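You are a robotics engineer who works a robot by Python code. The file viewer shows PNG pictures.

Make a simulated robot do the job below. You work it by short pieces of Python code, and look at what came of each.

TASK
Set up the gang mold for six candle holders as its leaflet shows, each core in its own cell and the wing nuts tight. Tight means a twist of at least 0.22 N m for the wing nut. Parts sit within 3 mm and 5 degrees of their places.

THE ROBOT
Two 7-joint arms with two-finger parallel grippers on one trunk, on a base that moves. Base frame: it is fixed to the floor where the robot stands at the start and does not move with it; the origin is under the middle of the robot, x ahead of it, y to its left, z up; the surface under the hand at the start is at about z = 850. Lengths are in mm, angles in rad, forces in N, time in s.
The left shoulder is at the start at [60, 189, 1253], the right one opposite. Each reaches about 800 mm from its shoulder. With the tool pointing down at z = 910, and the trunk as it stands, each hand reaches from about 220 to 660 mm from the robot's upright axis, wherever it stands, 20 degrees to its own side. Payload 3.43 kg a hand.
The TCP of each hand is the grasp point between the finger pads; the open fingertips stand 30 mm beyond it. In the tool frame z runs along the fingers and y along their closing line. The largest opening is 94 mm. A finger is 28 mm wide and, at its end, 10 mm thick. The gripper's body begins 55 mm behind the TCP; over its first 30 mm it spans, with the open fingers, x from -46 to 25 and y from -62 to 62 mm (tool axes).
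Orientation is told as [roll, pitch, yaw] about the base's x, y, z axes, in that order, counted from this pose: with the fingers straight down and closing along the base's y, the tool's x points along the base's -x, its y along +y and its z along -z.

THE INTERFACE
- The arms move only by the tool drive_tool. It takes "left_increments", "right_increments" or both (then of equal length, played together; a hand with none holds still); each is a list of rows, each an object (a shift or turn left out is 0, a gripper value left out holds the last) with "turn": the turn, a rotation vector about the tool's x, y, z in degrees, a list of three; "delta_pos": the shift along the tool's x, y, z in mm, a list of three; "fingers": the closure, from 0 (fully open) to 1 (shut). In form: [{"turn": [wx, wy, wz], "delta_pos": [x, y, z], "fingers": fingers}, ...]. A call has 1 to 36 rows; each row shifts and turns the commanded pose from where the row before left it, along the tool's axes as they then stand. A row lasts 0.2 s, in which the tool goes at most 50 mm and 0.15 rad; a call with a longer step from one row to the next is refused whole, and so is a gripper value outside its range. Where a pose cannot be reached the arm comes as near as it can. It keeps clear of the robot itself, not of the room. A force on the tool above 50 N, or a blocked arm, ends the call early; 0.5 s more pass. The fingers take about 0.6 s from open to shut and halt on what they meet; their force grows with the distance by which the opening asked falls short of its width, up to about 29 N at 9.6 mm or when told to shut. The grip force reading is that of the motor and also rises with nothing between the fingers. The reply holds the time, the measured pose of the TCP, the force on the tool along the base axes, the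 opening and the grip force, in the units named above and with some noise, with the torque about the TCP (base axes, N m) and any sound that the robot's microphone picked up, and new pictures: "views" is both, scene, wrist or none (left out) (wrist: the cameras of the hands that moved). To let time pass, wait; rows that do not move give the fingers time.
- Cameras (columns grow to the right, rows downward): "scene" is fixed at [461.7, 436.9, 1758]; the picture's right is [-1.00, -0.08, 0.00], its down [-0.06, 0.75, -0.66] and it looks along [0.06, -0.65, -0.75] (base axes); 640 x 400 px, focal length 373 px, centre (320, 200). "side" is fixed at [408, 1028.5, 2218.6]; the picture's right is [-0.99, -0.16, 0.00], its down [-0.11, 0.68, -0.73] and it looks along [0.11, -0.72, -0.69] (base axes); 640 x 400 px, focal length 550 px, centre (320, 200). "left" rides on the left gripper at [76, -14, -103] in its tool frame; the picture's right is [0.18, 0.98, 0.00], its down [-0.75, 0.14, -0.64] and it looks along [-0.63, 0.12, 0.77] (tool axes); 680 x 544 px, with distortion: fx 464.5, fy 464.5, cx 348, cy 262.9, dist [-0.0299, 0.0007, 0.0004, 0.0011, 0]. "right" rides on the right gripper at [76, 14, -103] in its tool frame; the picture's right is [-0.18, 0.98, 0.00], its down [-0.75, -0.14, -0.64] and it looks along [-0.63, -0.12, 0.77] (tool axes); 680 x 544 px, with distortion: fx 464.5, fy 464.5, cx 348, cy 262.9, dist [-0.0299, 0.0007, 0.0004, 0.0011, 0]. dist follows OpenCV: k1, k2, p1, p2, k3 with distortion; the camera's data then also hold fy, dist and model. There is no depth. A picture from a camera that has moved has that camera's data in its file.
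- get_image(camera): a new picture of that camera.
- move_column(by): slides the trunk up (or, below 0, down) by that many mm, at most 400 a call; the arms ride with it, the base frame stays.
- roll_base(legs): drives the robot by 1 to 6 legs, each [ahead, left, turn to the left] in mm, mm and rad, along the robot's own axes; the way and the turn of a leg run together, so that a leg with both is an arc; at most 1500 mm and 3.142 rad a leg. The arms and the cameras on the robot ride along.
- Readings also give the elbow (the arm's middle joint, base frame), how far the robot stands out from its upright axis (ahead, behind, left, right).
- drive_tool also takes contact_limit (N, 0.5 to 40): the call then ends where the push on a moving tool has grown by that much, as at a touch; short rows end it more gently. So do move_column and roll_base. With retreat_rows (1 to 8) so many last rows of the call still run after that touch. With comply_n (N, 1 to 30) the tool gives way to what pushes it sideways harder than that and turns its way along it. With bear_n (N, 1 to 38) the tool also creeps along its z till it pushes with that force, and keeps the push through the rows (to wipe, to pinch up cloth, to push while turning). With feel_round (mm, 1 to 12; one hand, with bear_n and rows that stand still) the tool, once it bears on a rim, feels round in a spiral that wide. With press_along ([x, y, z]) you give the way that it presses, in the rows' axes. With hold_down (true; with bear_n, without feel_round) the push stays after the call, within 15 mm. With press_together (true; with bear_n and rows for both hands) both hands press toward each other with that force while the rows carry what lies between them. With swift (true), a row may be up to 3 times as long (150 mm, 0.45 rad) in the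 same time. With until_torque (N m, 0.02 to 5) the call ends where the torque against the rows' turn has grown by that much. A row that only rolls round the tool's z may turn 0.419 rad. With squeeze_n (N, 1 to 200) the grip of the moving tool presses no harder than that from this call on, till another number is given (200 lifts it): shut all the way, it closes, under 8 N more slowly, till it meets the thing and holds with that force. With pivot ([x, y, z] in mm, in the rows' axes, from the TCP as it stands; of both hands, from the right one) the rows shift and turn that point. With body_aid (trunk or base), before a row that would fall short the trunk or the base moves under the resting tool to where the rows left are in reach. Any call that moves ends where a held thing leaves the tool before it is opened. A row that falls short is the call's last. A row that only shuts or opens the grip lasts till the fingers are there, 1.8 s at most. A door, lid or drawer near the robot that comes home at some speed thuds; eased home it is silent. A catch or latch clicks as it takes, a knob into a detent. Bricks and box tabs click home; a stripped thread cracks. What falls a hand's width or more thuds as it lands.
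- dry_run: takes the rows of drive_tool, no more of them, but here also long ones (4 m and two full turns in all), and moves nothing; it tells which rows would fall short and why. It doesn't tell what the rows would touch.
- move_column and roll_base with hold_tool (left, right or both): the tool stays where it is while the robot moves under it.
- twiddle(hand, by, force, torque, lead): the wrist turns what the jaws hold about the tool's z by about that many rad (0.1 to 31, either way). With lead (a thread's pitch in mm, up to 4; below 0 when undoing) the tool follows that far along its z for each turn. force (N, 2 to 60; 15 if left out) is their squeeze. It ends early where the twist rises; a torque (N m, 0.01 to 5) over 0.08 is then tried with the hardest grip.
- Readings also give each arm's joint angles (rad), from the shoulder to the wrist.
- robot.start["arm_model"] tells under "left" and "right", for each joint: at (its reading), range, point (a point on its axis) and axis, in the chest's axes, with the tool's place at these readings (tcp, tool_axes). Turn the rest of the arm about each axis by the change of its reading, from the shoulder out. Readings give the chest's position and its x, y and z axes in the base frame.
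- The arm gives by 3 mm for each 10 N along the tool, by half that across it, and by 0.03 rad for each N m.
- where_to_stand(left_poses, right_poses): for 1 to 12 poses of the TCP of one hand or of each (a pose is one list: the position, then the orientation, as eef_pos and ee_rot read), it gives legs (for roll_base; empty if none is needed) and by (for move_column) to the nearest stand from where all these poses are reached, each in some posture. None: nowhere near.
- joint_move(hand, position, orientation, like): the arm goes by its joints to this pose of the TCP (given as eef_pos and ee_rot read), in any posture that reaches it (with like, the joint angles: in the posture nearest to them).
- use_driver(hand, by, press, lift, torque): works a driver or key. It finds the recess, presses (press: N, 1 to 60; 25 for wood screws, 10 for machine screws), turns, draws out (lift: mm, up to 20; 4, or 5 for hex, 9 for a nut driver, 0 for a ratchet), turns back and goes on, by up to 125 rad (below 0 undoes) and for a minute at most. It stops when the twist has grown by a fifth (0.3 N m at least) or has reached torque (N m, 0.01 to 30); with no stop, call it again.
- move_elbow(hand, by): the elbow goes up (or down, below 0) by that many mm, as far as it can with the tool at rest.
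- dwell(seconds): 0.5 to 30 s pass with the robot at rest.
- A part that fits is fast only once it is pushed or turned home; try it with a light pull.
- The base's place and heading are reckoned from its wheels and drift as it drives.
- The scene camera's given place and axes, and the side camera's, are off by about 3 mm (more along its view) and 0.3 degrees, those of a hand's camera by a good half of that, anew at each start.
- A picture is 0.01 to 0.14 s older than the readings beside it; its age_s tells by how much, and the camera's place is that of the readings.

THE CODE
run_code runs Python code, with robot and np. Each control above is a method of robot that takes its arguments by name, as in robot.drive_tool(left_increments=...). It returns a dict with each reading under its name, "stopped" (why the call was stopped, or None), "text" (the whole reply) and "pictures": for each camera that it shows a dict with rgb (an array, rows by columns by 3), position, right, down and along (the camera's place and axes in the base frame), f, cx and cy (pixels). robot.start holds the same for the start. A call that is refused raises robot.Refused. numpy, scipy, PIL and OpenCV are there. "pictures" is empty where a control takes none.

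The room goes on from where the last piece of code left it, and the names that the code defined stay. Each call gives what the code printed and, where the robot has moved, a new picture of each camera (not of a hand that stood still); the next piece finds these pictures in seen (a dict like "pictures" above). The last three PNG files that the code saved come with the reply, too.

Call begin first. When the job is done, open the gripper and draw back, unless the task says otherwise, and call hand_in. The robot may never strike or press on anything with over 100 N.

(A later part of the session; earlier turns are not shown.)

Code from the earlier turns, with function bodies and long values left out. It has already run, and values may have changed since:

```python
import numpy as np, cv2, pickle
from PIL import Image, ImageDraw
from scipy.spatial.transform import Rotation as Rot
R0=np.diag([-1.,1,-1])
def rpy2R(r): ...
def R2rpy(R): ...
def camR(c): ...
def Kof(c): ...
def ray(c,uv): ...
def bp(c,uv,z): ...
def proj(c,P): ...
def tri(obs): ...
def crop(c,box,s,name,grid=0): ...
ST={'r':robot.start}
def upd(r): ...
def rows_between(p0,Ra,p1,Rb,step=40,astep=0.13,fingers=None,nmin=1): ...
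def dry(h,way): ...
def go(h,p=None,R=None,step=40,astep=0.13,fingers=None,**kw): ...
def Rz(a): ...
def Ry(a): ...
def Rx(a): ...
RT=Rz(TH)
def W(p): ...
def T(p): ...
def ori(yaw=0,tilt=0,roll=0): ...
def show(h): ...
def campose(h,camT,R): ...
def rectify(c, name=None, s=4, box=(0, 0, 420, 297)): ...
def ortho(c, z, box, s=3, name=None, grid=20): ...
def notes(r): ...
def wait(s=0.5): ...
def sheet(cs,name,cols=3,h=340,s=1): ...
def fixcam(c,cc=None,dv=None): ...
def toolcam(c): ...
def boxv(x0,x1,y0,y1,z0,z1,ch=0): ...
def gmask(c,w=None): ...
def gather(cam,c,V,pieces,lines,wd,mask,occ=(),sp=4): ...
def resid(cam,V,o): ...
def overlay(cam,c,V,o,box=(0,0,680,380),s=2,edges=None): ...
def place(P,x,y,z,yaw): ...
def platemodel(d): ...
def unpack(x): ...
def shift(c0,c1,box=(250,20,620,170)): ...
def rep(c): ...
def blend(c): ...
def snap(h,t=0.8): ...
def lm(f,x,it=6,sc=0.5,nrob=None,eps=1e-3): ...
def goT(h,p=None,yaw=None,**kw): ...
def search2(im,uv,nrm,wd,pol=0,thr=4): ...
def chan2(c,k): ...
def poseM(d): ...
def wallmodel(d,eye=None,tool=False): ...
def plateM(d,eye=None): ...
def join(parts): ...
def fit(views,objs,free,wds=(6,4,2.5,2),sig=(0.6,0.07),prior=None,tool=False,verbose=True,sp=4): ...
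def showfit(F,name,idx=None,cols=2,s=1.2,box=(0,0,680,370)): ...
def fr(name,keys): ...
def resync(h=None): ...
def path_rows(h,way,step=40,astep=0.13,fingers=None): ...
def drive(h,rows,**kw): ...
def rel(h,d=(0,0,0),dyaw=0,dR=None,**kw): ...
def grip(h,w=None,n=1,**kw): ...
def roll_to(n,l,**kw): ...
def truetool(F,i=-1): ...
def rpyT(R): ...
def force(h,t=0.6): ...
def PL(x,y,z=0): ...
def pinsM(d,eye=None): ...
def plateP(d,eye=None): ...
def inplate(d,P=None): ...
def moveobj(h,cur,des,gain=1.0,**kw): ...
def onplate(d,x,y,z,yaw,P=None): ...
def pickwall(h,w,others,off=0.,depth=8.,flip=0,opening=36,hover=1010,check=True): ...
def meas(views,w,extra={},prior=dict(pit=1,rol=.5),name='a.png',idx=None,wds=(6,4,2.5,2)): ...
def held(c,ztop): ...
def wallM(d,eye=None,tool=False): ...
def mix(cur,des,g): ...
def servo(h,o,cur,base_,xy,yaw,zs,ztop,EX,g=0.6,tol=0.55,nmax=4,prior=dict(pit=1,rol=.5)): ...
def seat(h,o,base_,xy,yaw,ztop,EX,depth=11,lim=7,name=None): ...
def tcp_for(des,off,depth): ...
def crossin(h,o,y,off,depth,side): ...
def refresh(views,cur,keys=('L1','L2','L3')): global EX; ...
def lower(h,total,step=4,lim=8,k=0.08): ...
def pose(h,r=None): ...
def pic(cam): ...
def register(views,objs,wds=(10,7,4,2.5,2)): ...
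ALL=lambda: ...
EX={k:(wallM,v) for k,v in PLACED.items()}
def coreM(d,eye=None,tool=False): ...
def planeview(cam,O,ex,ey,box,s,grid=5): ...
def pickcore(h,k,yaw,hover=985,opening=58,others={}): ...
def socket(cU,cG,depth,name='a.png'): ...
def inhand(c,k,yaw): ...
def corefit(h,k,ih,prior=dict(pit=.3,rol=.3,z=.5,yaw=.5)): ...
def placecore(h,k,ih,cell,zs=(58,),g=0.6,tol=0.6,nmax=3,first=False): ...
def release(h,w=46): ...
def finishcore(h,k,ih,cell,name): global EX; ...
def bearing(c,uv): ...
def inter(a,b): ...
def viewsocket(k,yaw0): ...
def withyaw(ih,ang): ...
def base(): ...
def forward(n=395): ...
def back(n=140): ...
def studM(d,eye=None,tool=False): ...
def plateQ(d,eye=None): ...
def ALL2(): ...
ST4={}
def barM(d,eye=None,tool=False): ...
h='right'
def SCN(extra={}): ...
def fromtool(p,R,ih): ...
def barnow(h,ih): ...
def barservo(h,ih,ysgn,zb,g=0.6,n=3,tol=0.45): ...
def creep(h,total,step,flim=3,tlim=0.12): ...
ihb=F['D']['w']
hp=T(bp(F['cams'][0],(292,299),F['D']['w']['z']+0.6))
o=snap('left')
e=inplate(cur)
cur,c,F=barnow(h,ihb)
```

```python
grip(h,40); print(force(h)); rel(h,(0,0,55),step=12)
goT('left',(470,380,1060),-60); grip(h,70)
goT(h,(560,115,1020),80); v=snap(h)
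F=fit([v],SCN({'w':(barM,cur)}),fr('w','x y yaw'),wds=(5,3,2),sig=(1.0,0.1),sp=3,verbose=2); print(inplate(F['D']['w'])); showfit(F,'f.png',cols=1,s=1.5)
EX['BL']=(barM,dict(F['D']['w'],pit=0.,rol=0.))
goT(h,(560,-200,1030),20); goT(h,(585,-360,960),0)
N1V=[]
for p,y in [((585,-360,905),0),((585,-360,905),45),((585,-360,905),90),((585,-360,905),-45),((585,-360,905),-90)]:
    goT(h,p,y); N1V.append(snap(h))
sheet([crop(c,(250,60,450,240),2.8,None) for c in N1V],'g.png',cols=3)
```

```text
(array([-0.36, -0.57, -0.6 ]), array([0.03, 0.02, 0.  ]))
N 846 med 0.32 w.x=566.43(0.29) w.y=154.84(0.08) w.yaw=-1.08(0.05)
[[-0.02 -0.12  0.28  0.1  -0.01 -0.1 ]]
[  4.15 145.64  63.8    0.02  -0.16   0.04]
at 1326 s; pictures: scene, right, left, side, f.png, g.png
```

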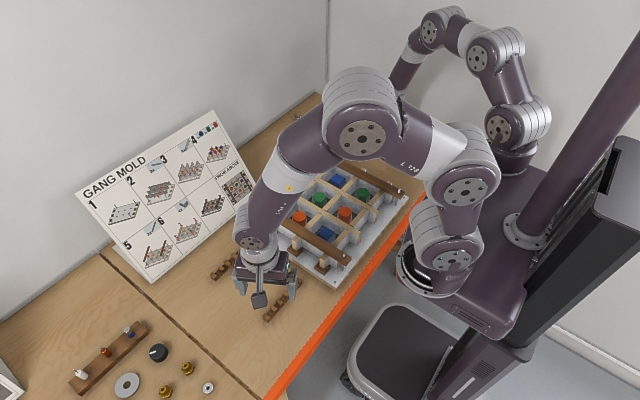

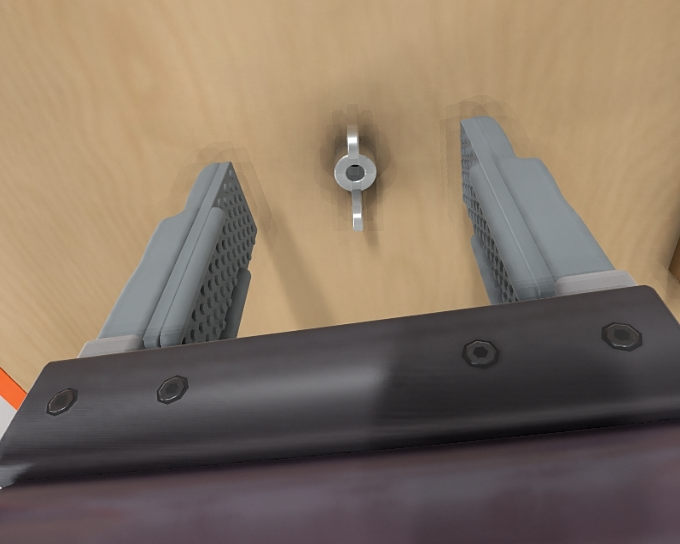

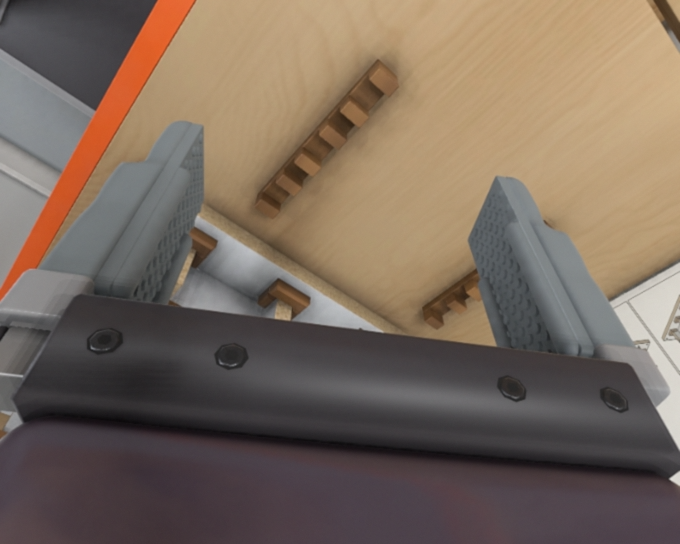

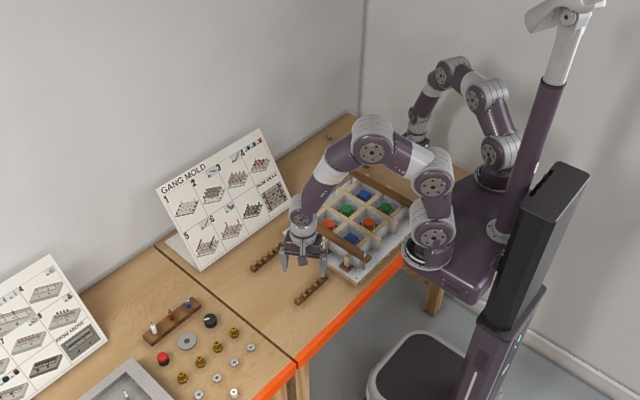

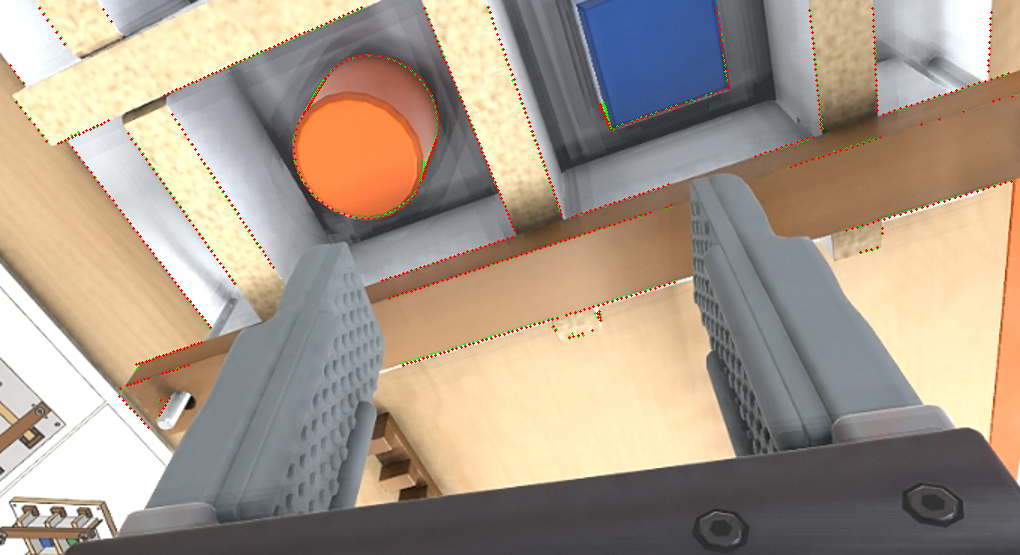

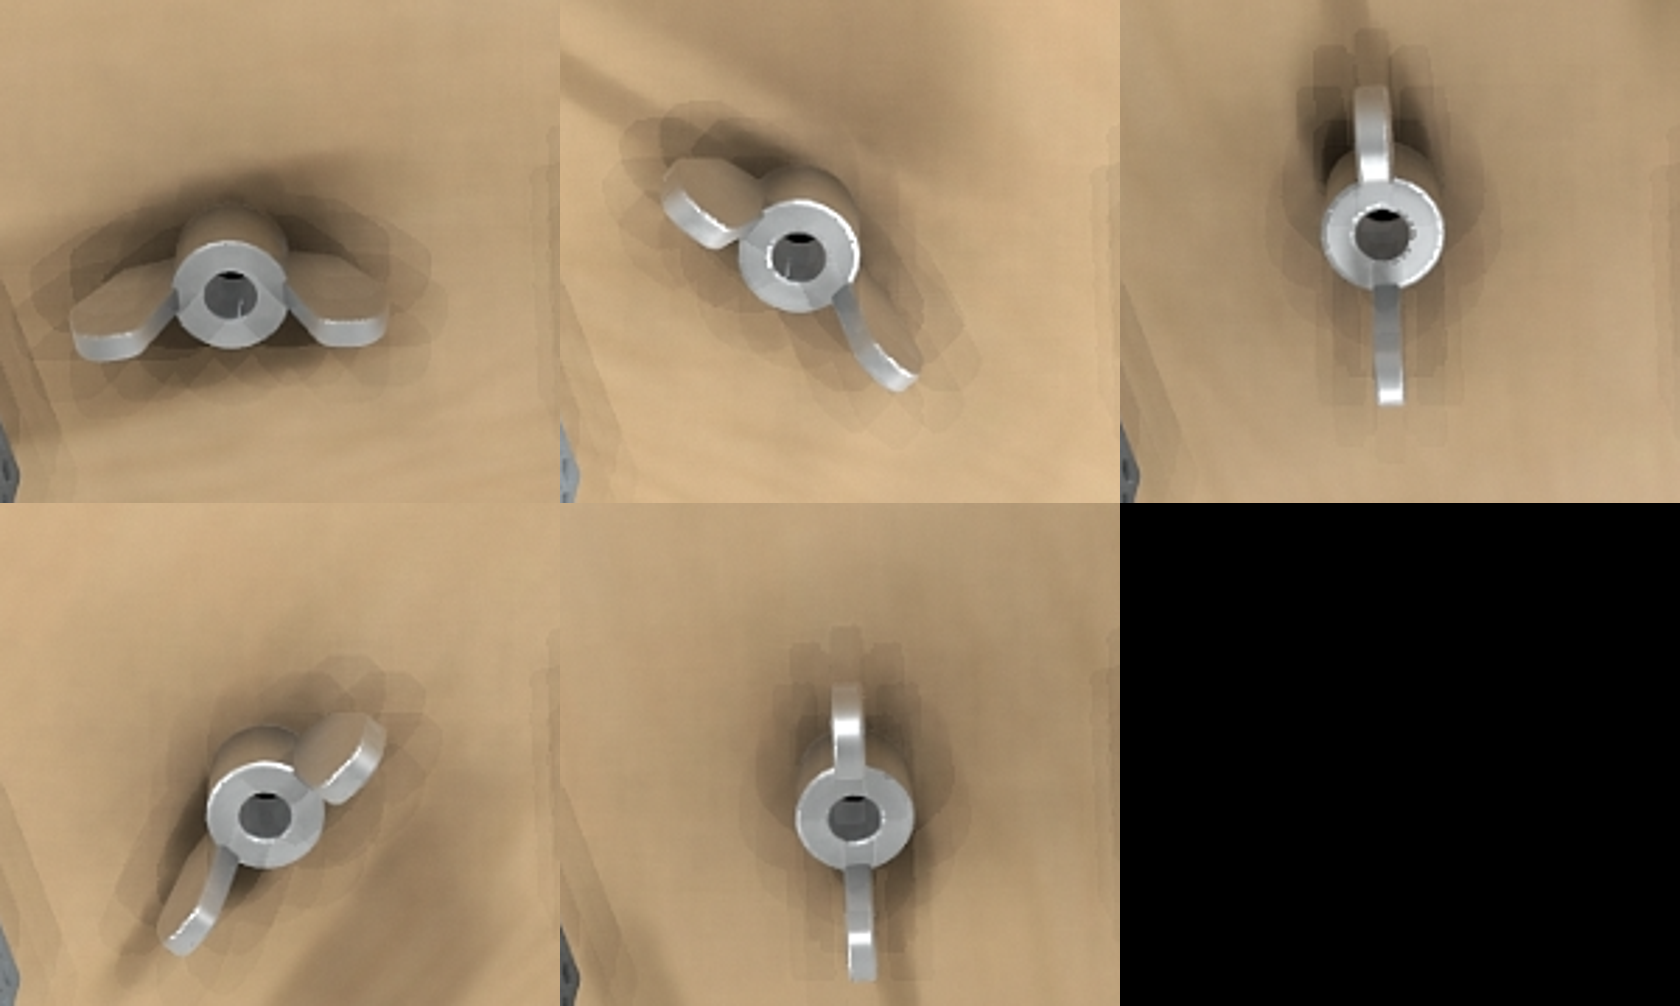

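```python
p=PL(0,144.6,63.8); EX['BL']=(barM,dict(EX['BL'][1],x=float(p[0]),y=float(p[1])))
def ringM(d,eye=None,tool=False):
    M,t=poseM(d)
    if not tool: M=RT@M; t=W(t)
    else: M=R0@M; t=R0@t
    V=[(0,0,0)]; ln=[]; n=24; a=np.arange(n+1)*2*np.pi/n
    for r,ch,pol,skip in ((d['ro'],'B',-1,True),(d['ri'],'L',1,False)):
        i0=len(V); V+=[(r*np.cos(q),r*np.sin(q),0) for q in a]
        for m in range(n):
            if skip and abs(np.sin(a[m]+np.pi/n))<0.45: continue
            ln.append((i0+m,i0+m+1,0,ch,pol,(0,)))
    i0=len(V); V+=[tuple(q) for q in boxv(-1,1,-1,1,-3,-2)]
    return np.array(V)@M.T+t,[(list(range(i0,i0+8)),None,0)],ln
cms=[fixcam(c) for c in N1V]
pts=[(231,294),(799-560,256),(1382-1120,234),(265,815-503),(854-560,818-503)]
p,e=tri([(cm,np.array(q)/2.8-.5+(250,60)) for cm,q in zip(cms,pts)]); p=T(p); print(p,e)
N1=dict(x=float(p[0]),y=float(p[1]),z=float(p[2]),yaw=96.,pit=0.,rol=0.,ro=7.5,ri=3.3)
F=fit(N1V,{'n':(ringM,N1)},fr('n','x y z ro ri'),wds=(4,3,2),sp=2,verbose=2); N1=F['D']['n']
# wing direction from views along the wings
for i,(a,b) in ((2,((1372-1120,105),(1390-1120,398))),(4,((847-560,700-503),(862-560,972-503)))):
    A=T(bp(F['cams'][i],np.array(a)/2.8-.5+(250,60),869)); B=T(bp(F['cams'][i],np.array(b)/2.8-.5+(250,60),869)); print(A,B,np.degrees(np.arctan2(*(B-A)[1::-1]))%180)
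import inspect; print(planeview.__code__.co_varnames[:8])
ims=[]
for i in (0,1,3):
    cm=F['cams'][i]; ex=Rz(96.5)@np.array([1.,0,0]); nrm=np.cross([0,0,1],ex); O=np.array([N1['x'],N1['y'],849.2]); O=O+1.7*nrm*np.sign(nrm@(T(cm['position'])-O))
    xs=np.arange(-25,25,0.05); zs=np.arange(28,-4,-0.05); X,Z=np.meshgrid(xs,zs)
    uv=proj(cm,W(O+X.reshape(-1,1)*ex+Z.reshape(-1,1)*np.array([0,0,1.]))).reshape(len(zs),len(xs),2).astype(np.float32)
    im=cv2.remap(cm['rgb'],uv[...,0],uv[...,1],cv2.INTER_CUBIC); I=Image.fromarray(im); d=ImageDraw.Draw(I)
    for x in range(-20,21,5):
        for z in range(0,26,5): u,v=(x+25)*20,(28-z)*20; d.ellipse([u-2,v-2,u+2,v+2],fill=(255,0,0))
    ims.append(I)
sheet(ims,'f.png',cols=2,s=0.85)
```

```text
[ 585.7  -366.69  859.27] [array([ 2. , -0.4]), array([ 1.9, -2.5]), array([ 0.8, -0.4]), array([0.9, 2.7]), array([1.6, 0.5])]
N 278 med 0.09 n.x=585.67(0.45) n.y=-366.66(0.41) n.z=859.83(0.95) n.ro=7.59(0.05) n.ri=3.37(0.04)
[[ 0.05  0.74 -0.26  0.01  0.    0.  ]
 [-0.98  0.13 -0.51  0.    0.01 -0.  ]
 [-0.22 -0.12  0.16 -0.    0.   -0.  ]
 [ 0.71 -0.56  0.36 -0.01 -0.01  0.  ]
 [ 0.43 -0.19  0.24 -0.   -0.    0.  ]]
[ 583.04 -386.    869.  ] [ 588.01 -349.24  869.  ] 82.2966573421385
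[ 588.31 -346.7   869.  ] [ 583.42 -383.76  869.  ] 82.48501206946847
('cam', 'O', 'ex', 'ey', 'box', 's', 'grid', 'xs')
at 1326 s; pictures: f.png
```

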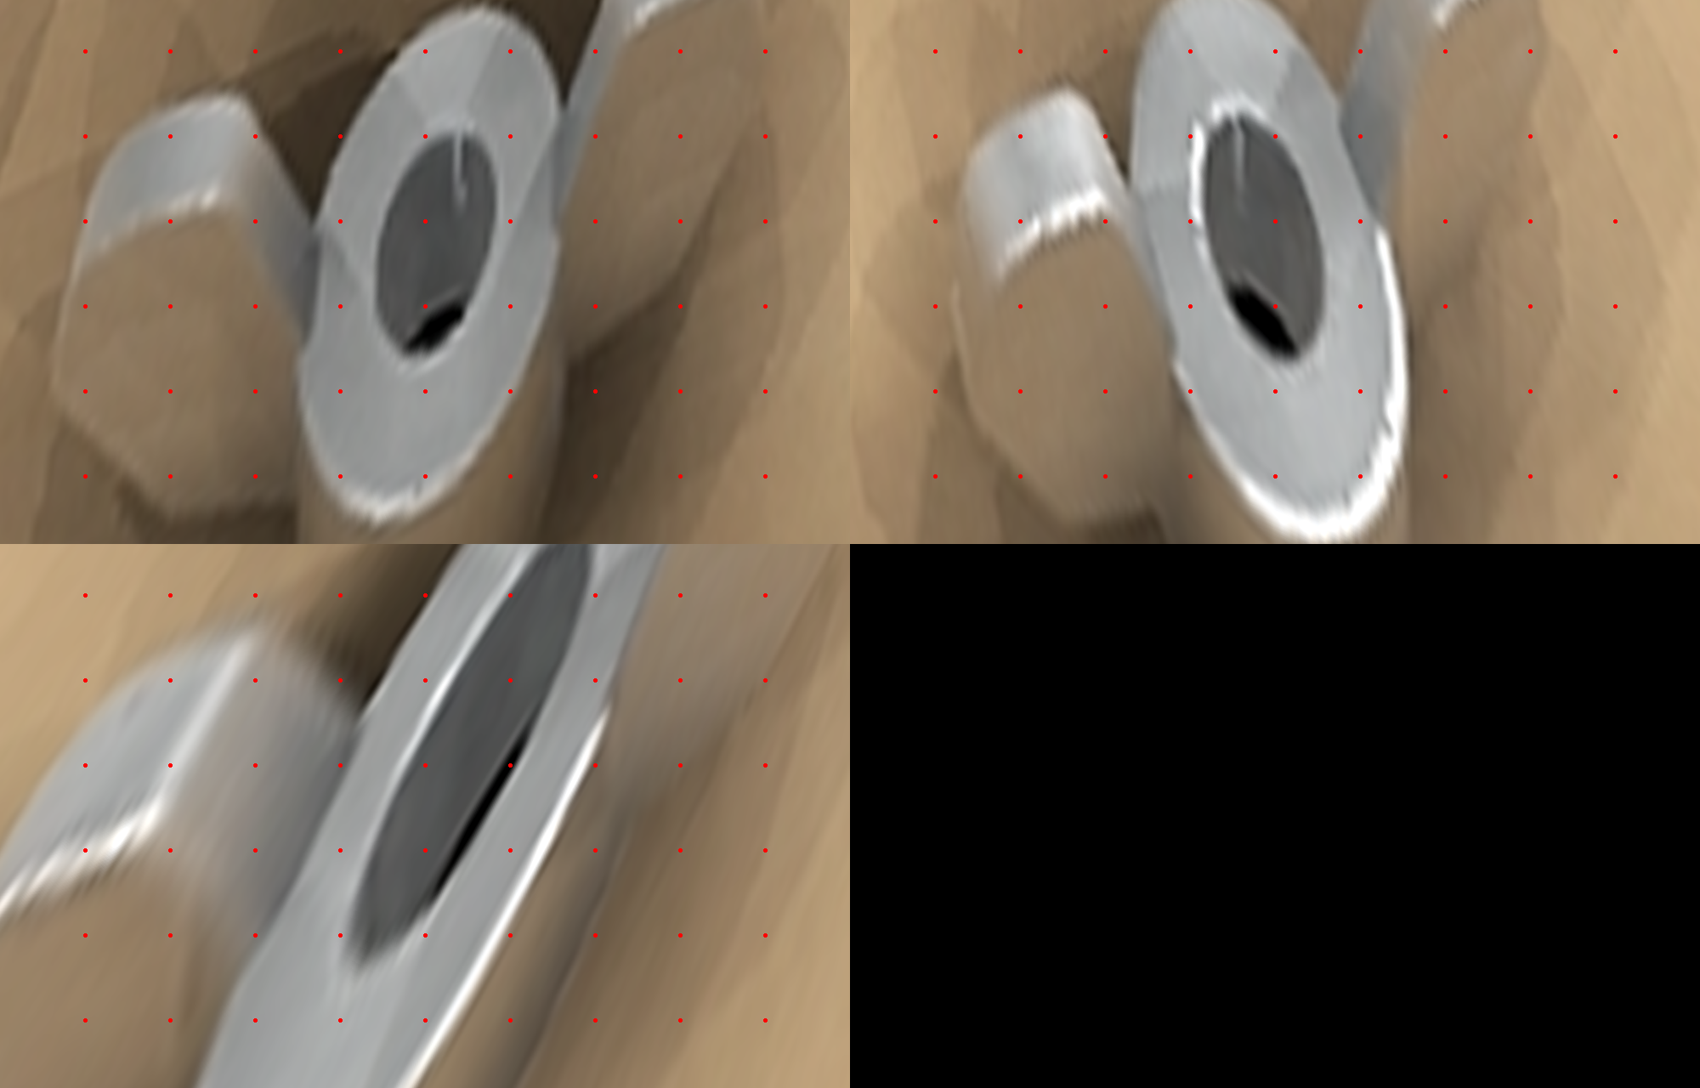

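```python
N1['yaw']=82.4; FN1=F
ims=[]
for i in (0,1,3):
    cm=F['cams'][i]; ex=Rz(82.4)@np.array([1.,0,0]); nrm=np.cross([0,0,1],ex); O=np.array([N1['x'],N1['y'],849.2]); O=O+1.7*nrm*np.sign(nrm@(T(cm['position'])-O))
    xs=np.arange(-25,25,0.05); zs=np.arange(28,-6,-0.05); X,Z=np.meshgrid(xs,zs)
    uv=proj(cm,W(O+X.reshape(-1,1)*ex+Z.reshape(-1,1)*np.array([0,0,1.]))).reshape(len(zs),len(xs),2).astype(np.float32)
    im=cv2.remap(cm['rgb'],uv[...,0],uv[...,1],cv2.INTER_CUBIC); I=Image.fromarray(im); d=ImageDraw.Draw(I)
    for x in range(-20,21,5):
        for z in range(0,26,5): u,v=(x+25)*20,(28-z)*20; d.ellipse([u-2,v-2,u+2,v+2],fill=(255,0,0))
    ims.append(I)
sheet(ims,'f.png',cols=2,s=0.85)
```

```text
at 1326 s; pictures: f.png
```

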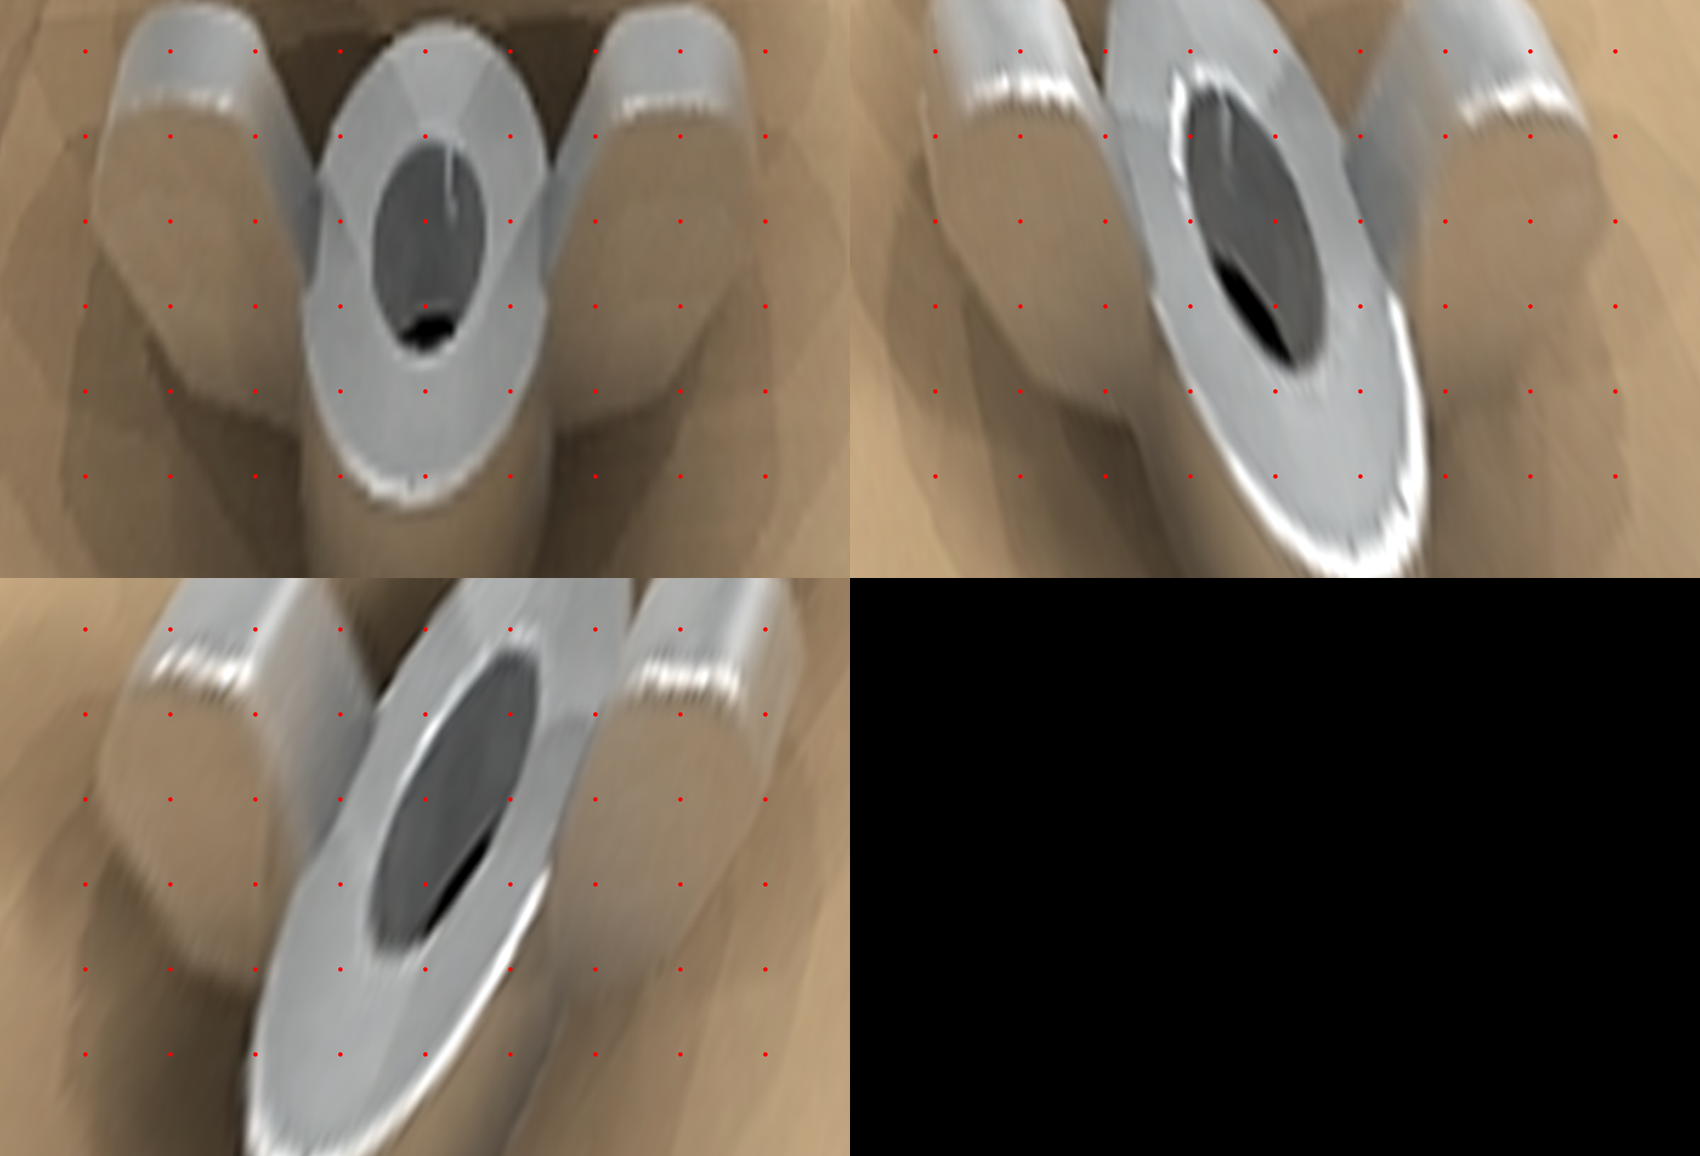

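```python
NUT=dict(pit=0.,rol=0.,ro=7.55,ri=3.35)
def nutfit(c,d,wds=(6,4,2.5,2)):
    """fit the hub's top ring in one view, height held"""
    c=dict(c); c['mask']=nutmask(c)
    F=fit([c],{'n':(ringM,d)},fr('n','x y'),wds=wds,sp=2,sig=None,verbose=False); return F['D']['n'],F
def nutmask(c):
    m=np.zeros(c['rgb'].shape[:2],np.uint8)
    pl=np.array([[0,383],[680,278],[680,544],[0,544]]) if c['hand']=='right' else np.array([[0,283],[680,368],[680,544],[0,544]])
    cv2.fillPoly(m,[pl],1); return m
def nut_intool(c,d0,free='x y z',wds=(6,4,2.5,2),prior={'z':1.0}):
    c=dict(c); c['mask']=nutmask(c)
    F=fit([c],{'n':(ringM,d0)},fr('n',free),wds=wds,sp=2,sig=None,tool=True,prior=prior); return F['D']['n'],F
def totool(c,d):
    M,t=poseM(d); Mt=R0.T@c['R'].T@RT@M; tt=R0.T@c['R'].T@(W(t)-c['tcp'])
    rol,pit,yaw=Rot.from_matrix(Mt).as_euler('xyz',degrees=True)
    return dict(d,x=float(tt[0]),y=float(tt[1]),z=float(tt[2]),yaw=float(yaw),pit=float(pit),rol=float(rol))
h='right'
goT(h,(N1['x'],N1['y'],915),N1['yaw']); grip(h,34,squeeze_n=15)
goT(h,(N1['x'],N1['y'],895),step=8)
goT(h,(N1['x'],N1['y'],884),step=5,contact_limit=5); show(h)
c=snap(h); d=totool(c,N1); print(d); d,F=nut_intool(c,d); showfit(F,'f.png',cols=1,s=5,box=(260,80,440,260))
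```

```text
right T [ 586.6  -368.41  883.5 ] rpyT [ 0.29  0.06 82.38] F [0.24 0.38 0.6 ] tq [ 0.02  0.02 -0.03] w 33.7 g 0.0 q [ 0.44  0.9   0.59  1.27  0.    0.39 -1.89]
{'x': 1.173138253014251, 'y': 0.6015528181486449, 'z': -23.556946360496138, 'yaw': 0.033740815926073725, 'pit': 0.01704427145435234, 'rol': -0.13460515119267977, 'ro': 7.589801964506549, 'ri': 3.3741331975224735}
N 72 med 0.17 n.x=1.63(0.40) n.y=-0.04(0.09) n.z=-24.06(0.65)
at 1336 s; pictures: scene, right, side, f.png
```

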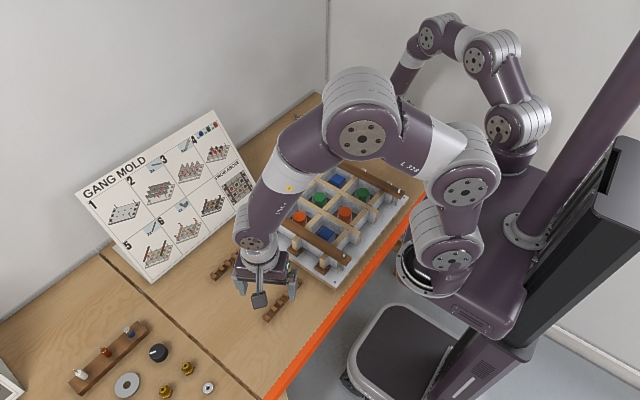

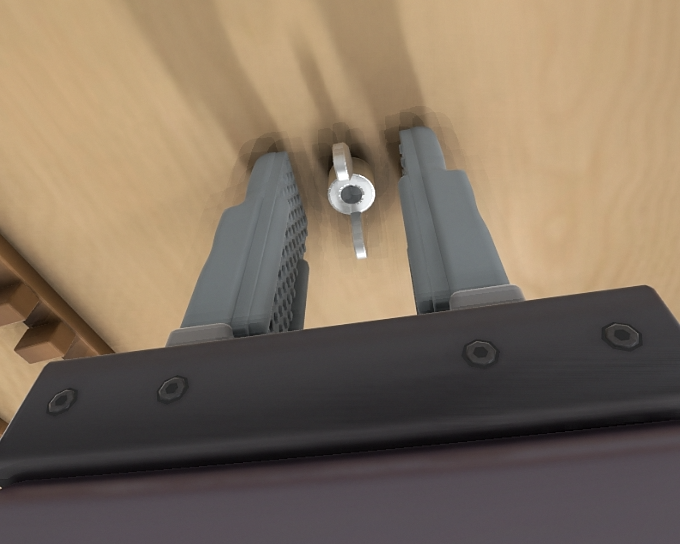

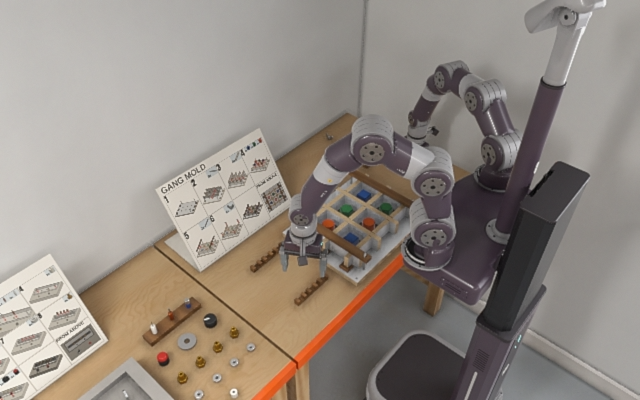

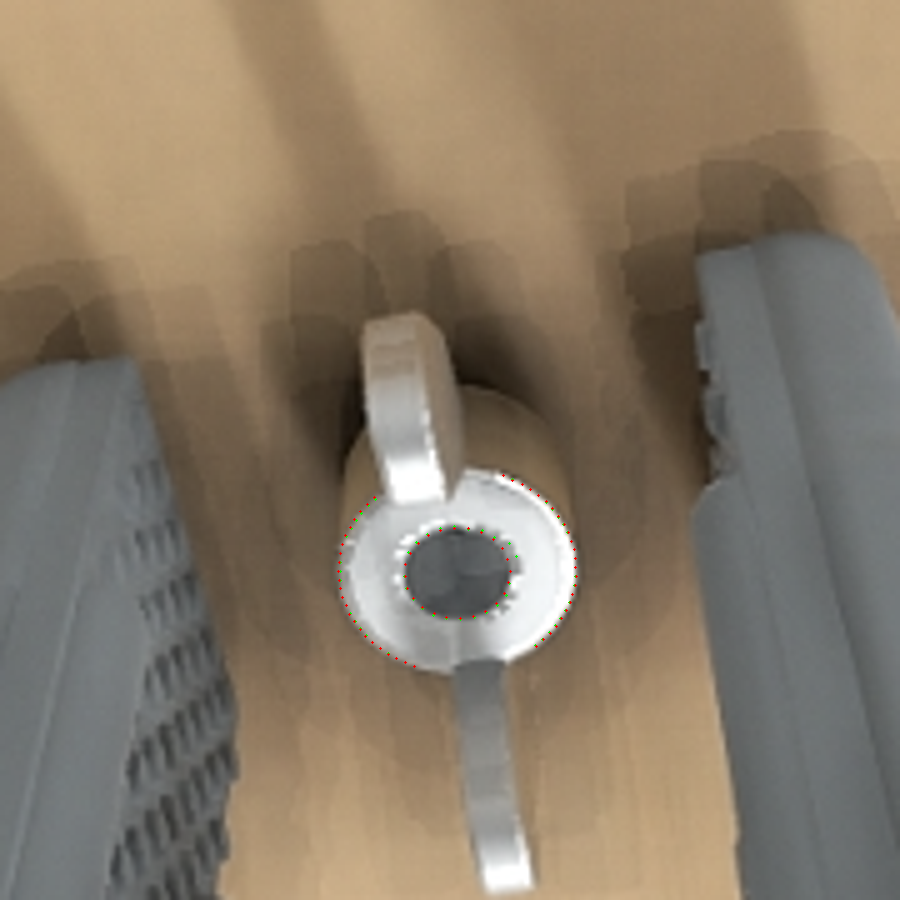

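```python
def roll(h,deg,per=22.5,dz=0.,**kw):
    """deg>0: clockwise from above (tightening)"""
    n=int(np.ceil(abs(deg)/per-1e-9)); row={'turn':[0,0,deg/n]}
    if dz: row['delta_pos']=[0,0,dz/n]
    return drive(h,[row]*n,**kw)
grip(h,54); res=[]; cs=[]
for k,dg in enumerate((0,90,90,-90,-90)):
    if dg: roll(h,dg)
    c=snap(h); cs.append(c); d=totool(c,N1); d['z']=-24.0; d,F=nut_intool(c,d,'x y'); res.append((d['x'],d['y'])); print(T(c['tcp']),rpyT(c['R']),np.array(c['q']),ST['r']['t'] if 't' in ST['r'] else '')
print(np.array(res)); print(ST['r'].keys())
```

```text
N 72 med 0.15 n.x=0.68(0.08) n.y=0.14(0.05)
[ 585.46 -366.66  883.89] [-0.08  0.31 82.35] [ 0.43  0.89  0.59  1.28 -0.01  0.38 -1.87] 1337.0
N 72 med 0.15 n.x=1.27(0.06) n.y=0.67(0.07)
[ 584.45 -367.7   883.13] [ 0.02 -0.22 -7.48] [ 0.44  0.89  0.6   1.28  0.01  0.37 -0.33] 1339.0
N 72 med 0.13 n.x=-0.47(0.07) n.y=0.52(0.05)
[ 584.13 -367.29  883.23] [ -0.05  -0.13 -97.52] [ 0.44  0.89  0.59  1.27 -0.    0.38  1.26] 1341.1
N 72 med 0.2 n.x=0.34(0.06) n.y=0.48(0.07)
[ 586.09 -367.    882.76] [-0.07 -0.02 -7.86] [ 0.44  0.9   0.59  1.27  0.    0.38 -0.31] 1343.0
N 72 med 0.13 n.x=1.24(0.08) n.y=0.18(0.05)
[ 586.03 -367.47  883.73] [-0.12  0.19 82.26] [ 0.44  0.89  0.59  1.27 -0.01  0.38 -1.87] 1345.1
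[[ 0.68  0.14]
 [ 1.27  0.67]
 [-0.47  0.52]
 [ 0.34  0.48]
 [ 1.24  0.18]]
dict_keys(['stopped', 'text', 't', 'left_eef_pos', 'left_ee_rot', 'left_wrist_force', 'left_mean force', 'left_torque', 'left_width', 'left_grip_force', 'left_joint angles', 'left_elbow', 'right_eef_pos', 'right_ee_rot', 'right_wrist_force', 'right_mean force', 'right_torque', 'right_width', 'right_grip_force', 'right_joint angles', 'right_elbow', 'trunk travel left (down, up)', 'robot x, y, heading', 'stands out', 'chest position', 'chest axes', 'pictures'])
at 1345 s; pictures: scene, right, side
```

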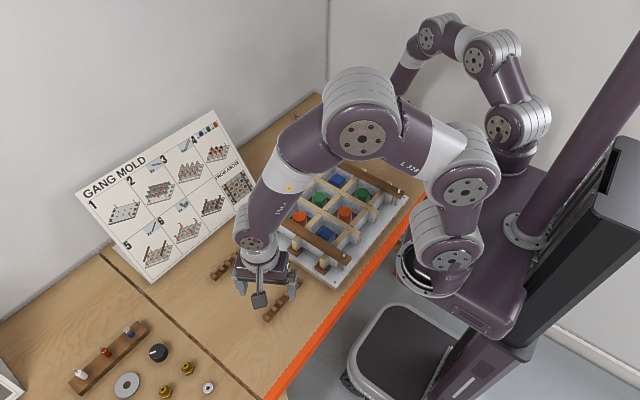

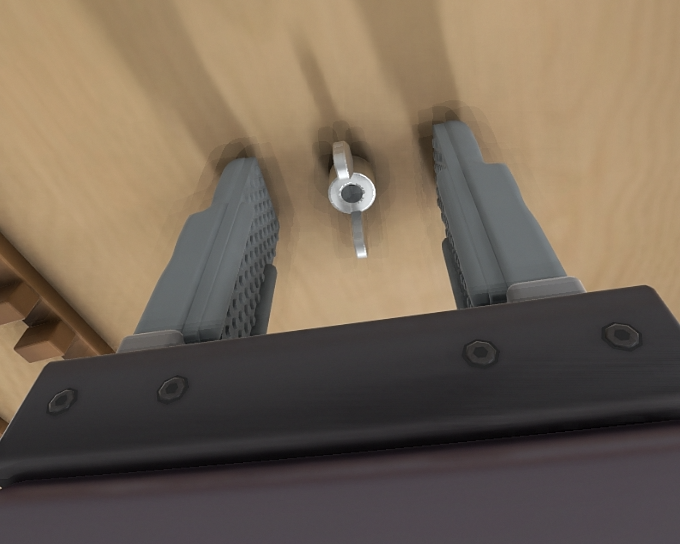

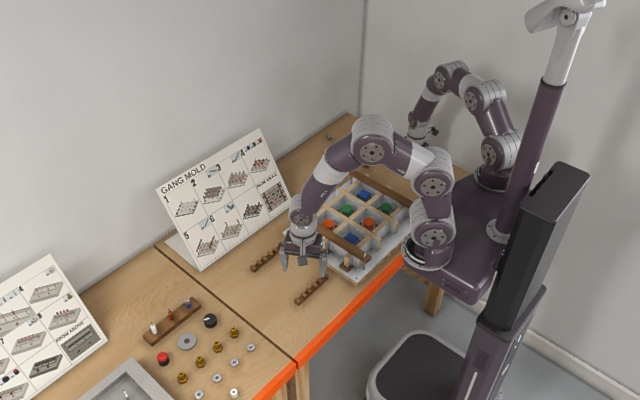

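```python
def toolmove(h,dx,dy,dz=0.,**kw):
    """dx ahead (away from the camera), dy left, dz up"""
    return drive(h,[{'delta_pos':[-float(dx),float(dy),-float(dz)]}],**kw)
def nutcentre(h,ztop,zt,n=4,tol=0.35,x0=0.2,y0=0.1):
    for i in range(n+1):
        c=snap(h); z=ztop-T(c['tcp'])[2]
        d,F=nut_intool(c,dict(NUT,x=0.,y=0.,z=float(z),yaw=0.),'x y z',wds=(9,6,4,2.5,2),prior={'z':0.5})
        ex,ey=d['x']-x0,d['y']-y0; ez=(ztop-d['z'])-zt
        if i==n or (abs(ex)<tol and abs(ey)<0.6 and abs(ez)<1.0): break
        toolmove(h,0.7*ex,0.7*ey,-0.7*ez if abs(ez)>0.7 else 0,contact_limit=5)
    return d,F
grip(h,30); d,F=nutcentre(h,859.7,882.0)
grip(h,None); show(h); c=snap(h); d,F=nut_intool(c,d,'x y z',prior={'z':0.5})
rel(h,(0,0,15),step=6); c=snap(h); show(h); ihn,F=nut_intool(c,d,'x y z',prior={'z':0.5}); showfit(F,'f.png',cols=1,s=5,box=(260,80,440,280))
```

```text
N 71 med 0.16 n.x=0.80(0.27) n.y=0.17(0.07) n.z=-22.92(0.43)
N 72 med 0.14 n.x=0.82(0.27) n.y=0.17(0.07) n.z=-22.92(0.43)
N 72 med 0.15 n.x=0.70(0.27) n.y=-0.31(0.07) n.z=-23.58(0.43)
N 71 med 0.12 n.x=0.69(0.27) n.y=-0.30(0.07) n.z=-23.57(0.43)
N 72 med 0.12 n.x=-0.15(0.26) n.y=-0.06(0.07) n.z=-22.55(0.42)
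right T [ 586.75 -367.28  883.3 ] rpyT [ 0.23  0.11 82.33] F [-0.22 -0.6   0.4 ] tq [-0.01 -0.04 -0.02] w 14.4 g 14.1 q [ 0.43  0.9   0.59  1.26 -0.    0.39 -1.88]
N 40 med 0.31 n.x=-0.11(0.31) n.y=0.51(0.11) n.z=-22.62(0.49)
right T [ 585.98 -366.57  897.6 ] rpyT [ 0.23  0.11 82.33] F [ 0.01  0.36 -0.5 ] tq [-0.03  0.01  0.  ] w 14.4 g 13.2 q [ 0.43  0.86  0.59  1.29 -0.    0.4  -1.88]
N 43 med 0.31 n.x=-0.01(0.31) n.y=0.49(0.11) n.z=-22.70(0.49)
at 1356 s; pictures: scene, right, side, f.png
```

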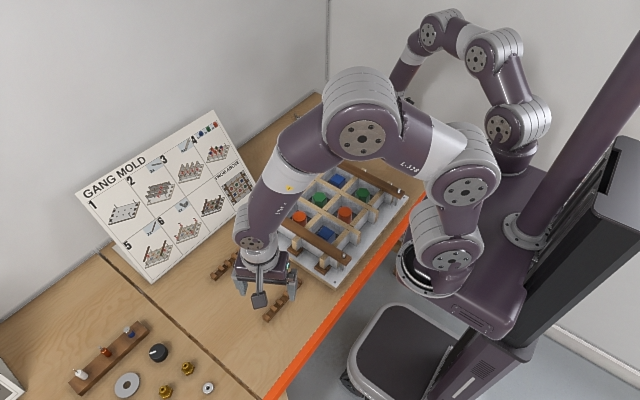

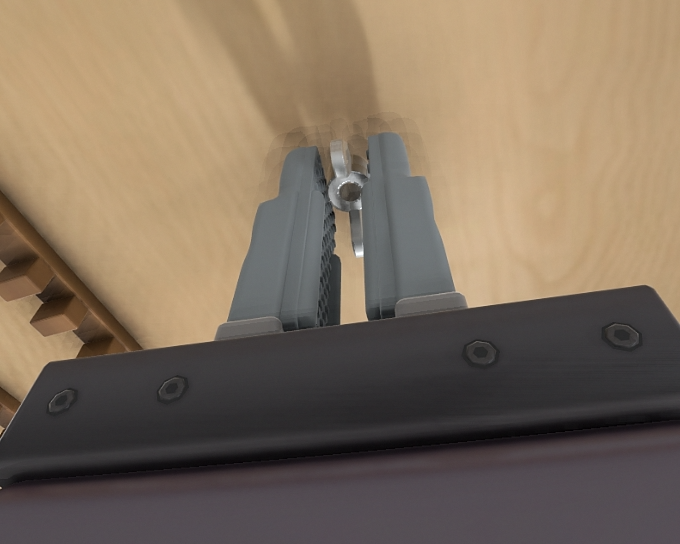

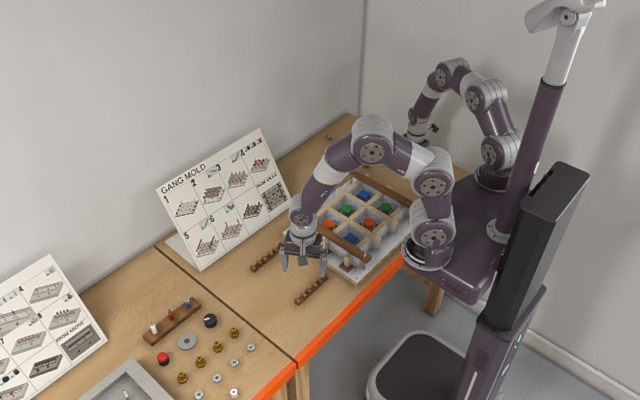

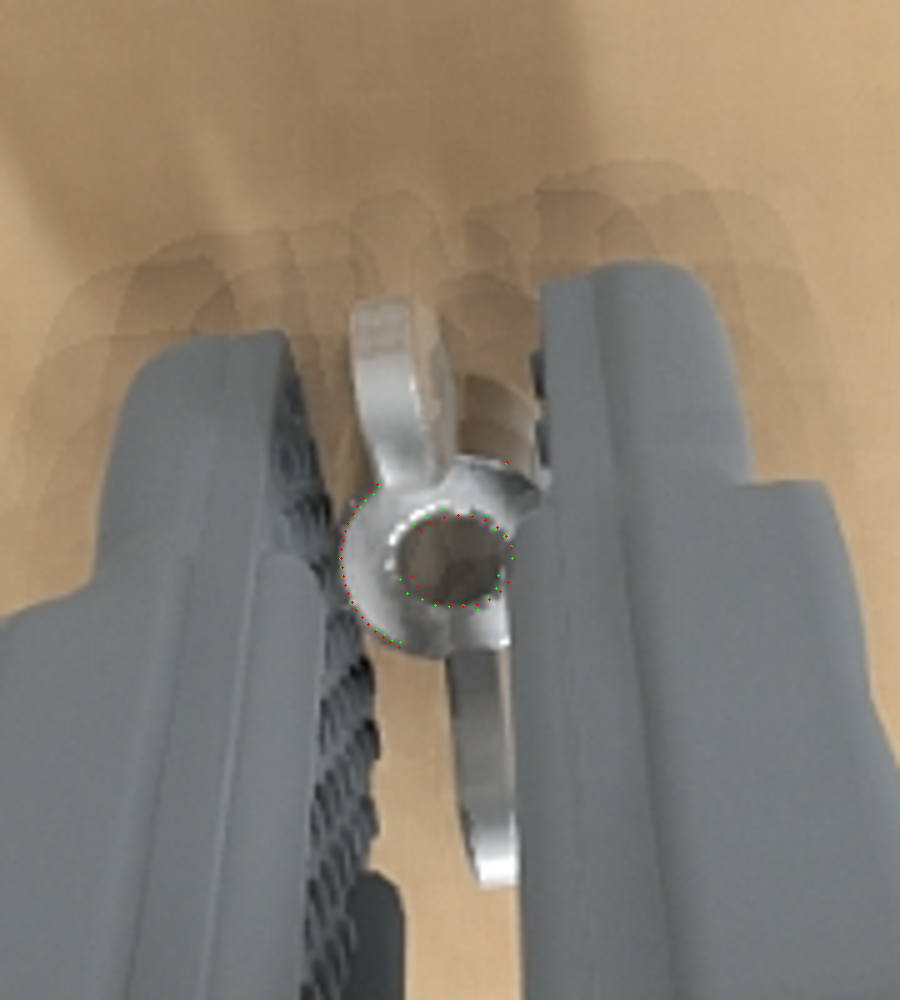

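```python
ihn=dict(ihn,x=-0.1,y=0.05,z=-22.6)
def SCN(extra={}):
    o=ALL2()
    for k in ST4: o[k]=(studM,dict(ST4[k],z0=933.))
    o.update(extra); return o
def nutsnap(h):
    c=snap(h); t=toolcam(c); tt=dict(t); tt['dist']=np.zeros(5)
    m=c['mask'].copy()
    for P in (boxv(-21,21,-3,3,9,31),boxv(-8.5,8.5,-8.5,8.5,21,35)):
        cv2.fillConvexPoly(m,cv2.convexHull(proj(tt,P).astype(np.int32)),1)
    c['mask']=m; return c
def toolnow(h,withnut=True,sig=(1.0,0.1)):
    c=nutsnap(h) if withnut else snap(h)
    F=fit([c],SCN(),[],wds=(6,4,2.5,2),sig=sig,sp=3,verbose=False); p,R=truetool(F); return p,R,c,F
S=ST4['FR']
goT(h,(586,-367,1020),82.4); goT(h,(S['x'],S['y'],1022),88,step=30)
vs=[]
for y in (88,0,-88):
    goT(h,(S['x'],S['y'],1022),y); vs.append(nutsnap(h))
F=fit(vs,SCN(),fr('FR','x y z'),wds=(6,4,2.5,2),sig=(1.0,0.1),sp=3,verbose=2); print(S); showfit(F,'f.png',cols=2,s=1.25)
sheet([overlay(F['cams'][i],vs[i],F['V'],F['obs'][i],(290,40,400,170),5) for i in range(3)],'g.png',cols=3)
```

```text
N 1399 med 0.29 FR.x=699.29(0.10) FR.y=-138.38(0.12) FR.z=944.96(0.43)
[[ 0.82 -2.62  1.07  0.37 -0.17 -0.22]
 [ 0.53 -2.39 -0.7   0.36  0.02  0.14]
 [ 0.87 -2.56 -1.35  0.26  0.07 -0.1 ]]
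{'x': 698.77284290239, 'y': -137.45497327047894, 'z': 946.1, 'r': 2.8, 'c': 1.0, 'z0': 915.0}
at 1368 s; pictures: scene, right, side, f.png, g.png
```

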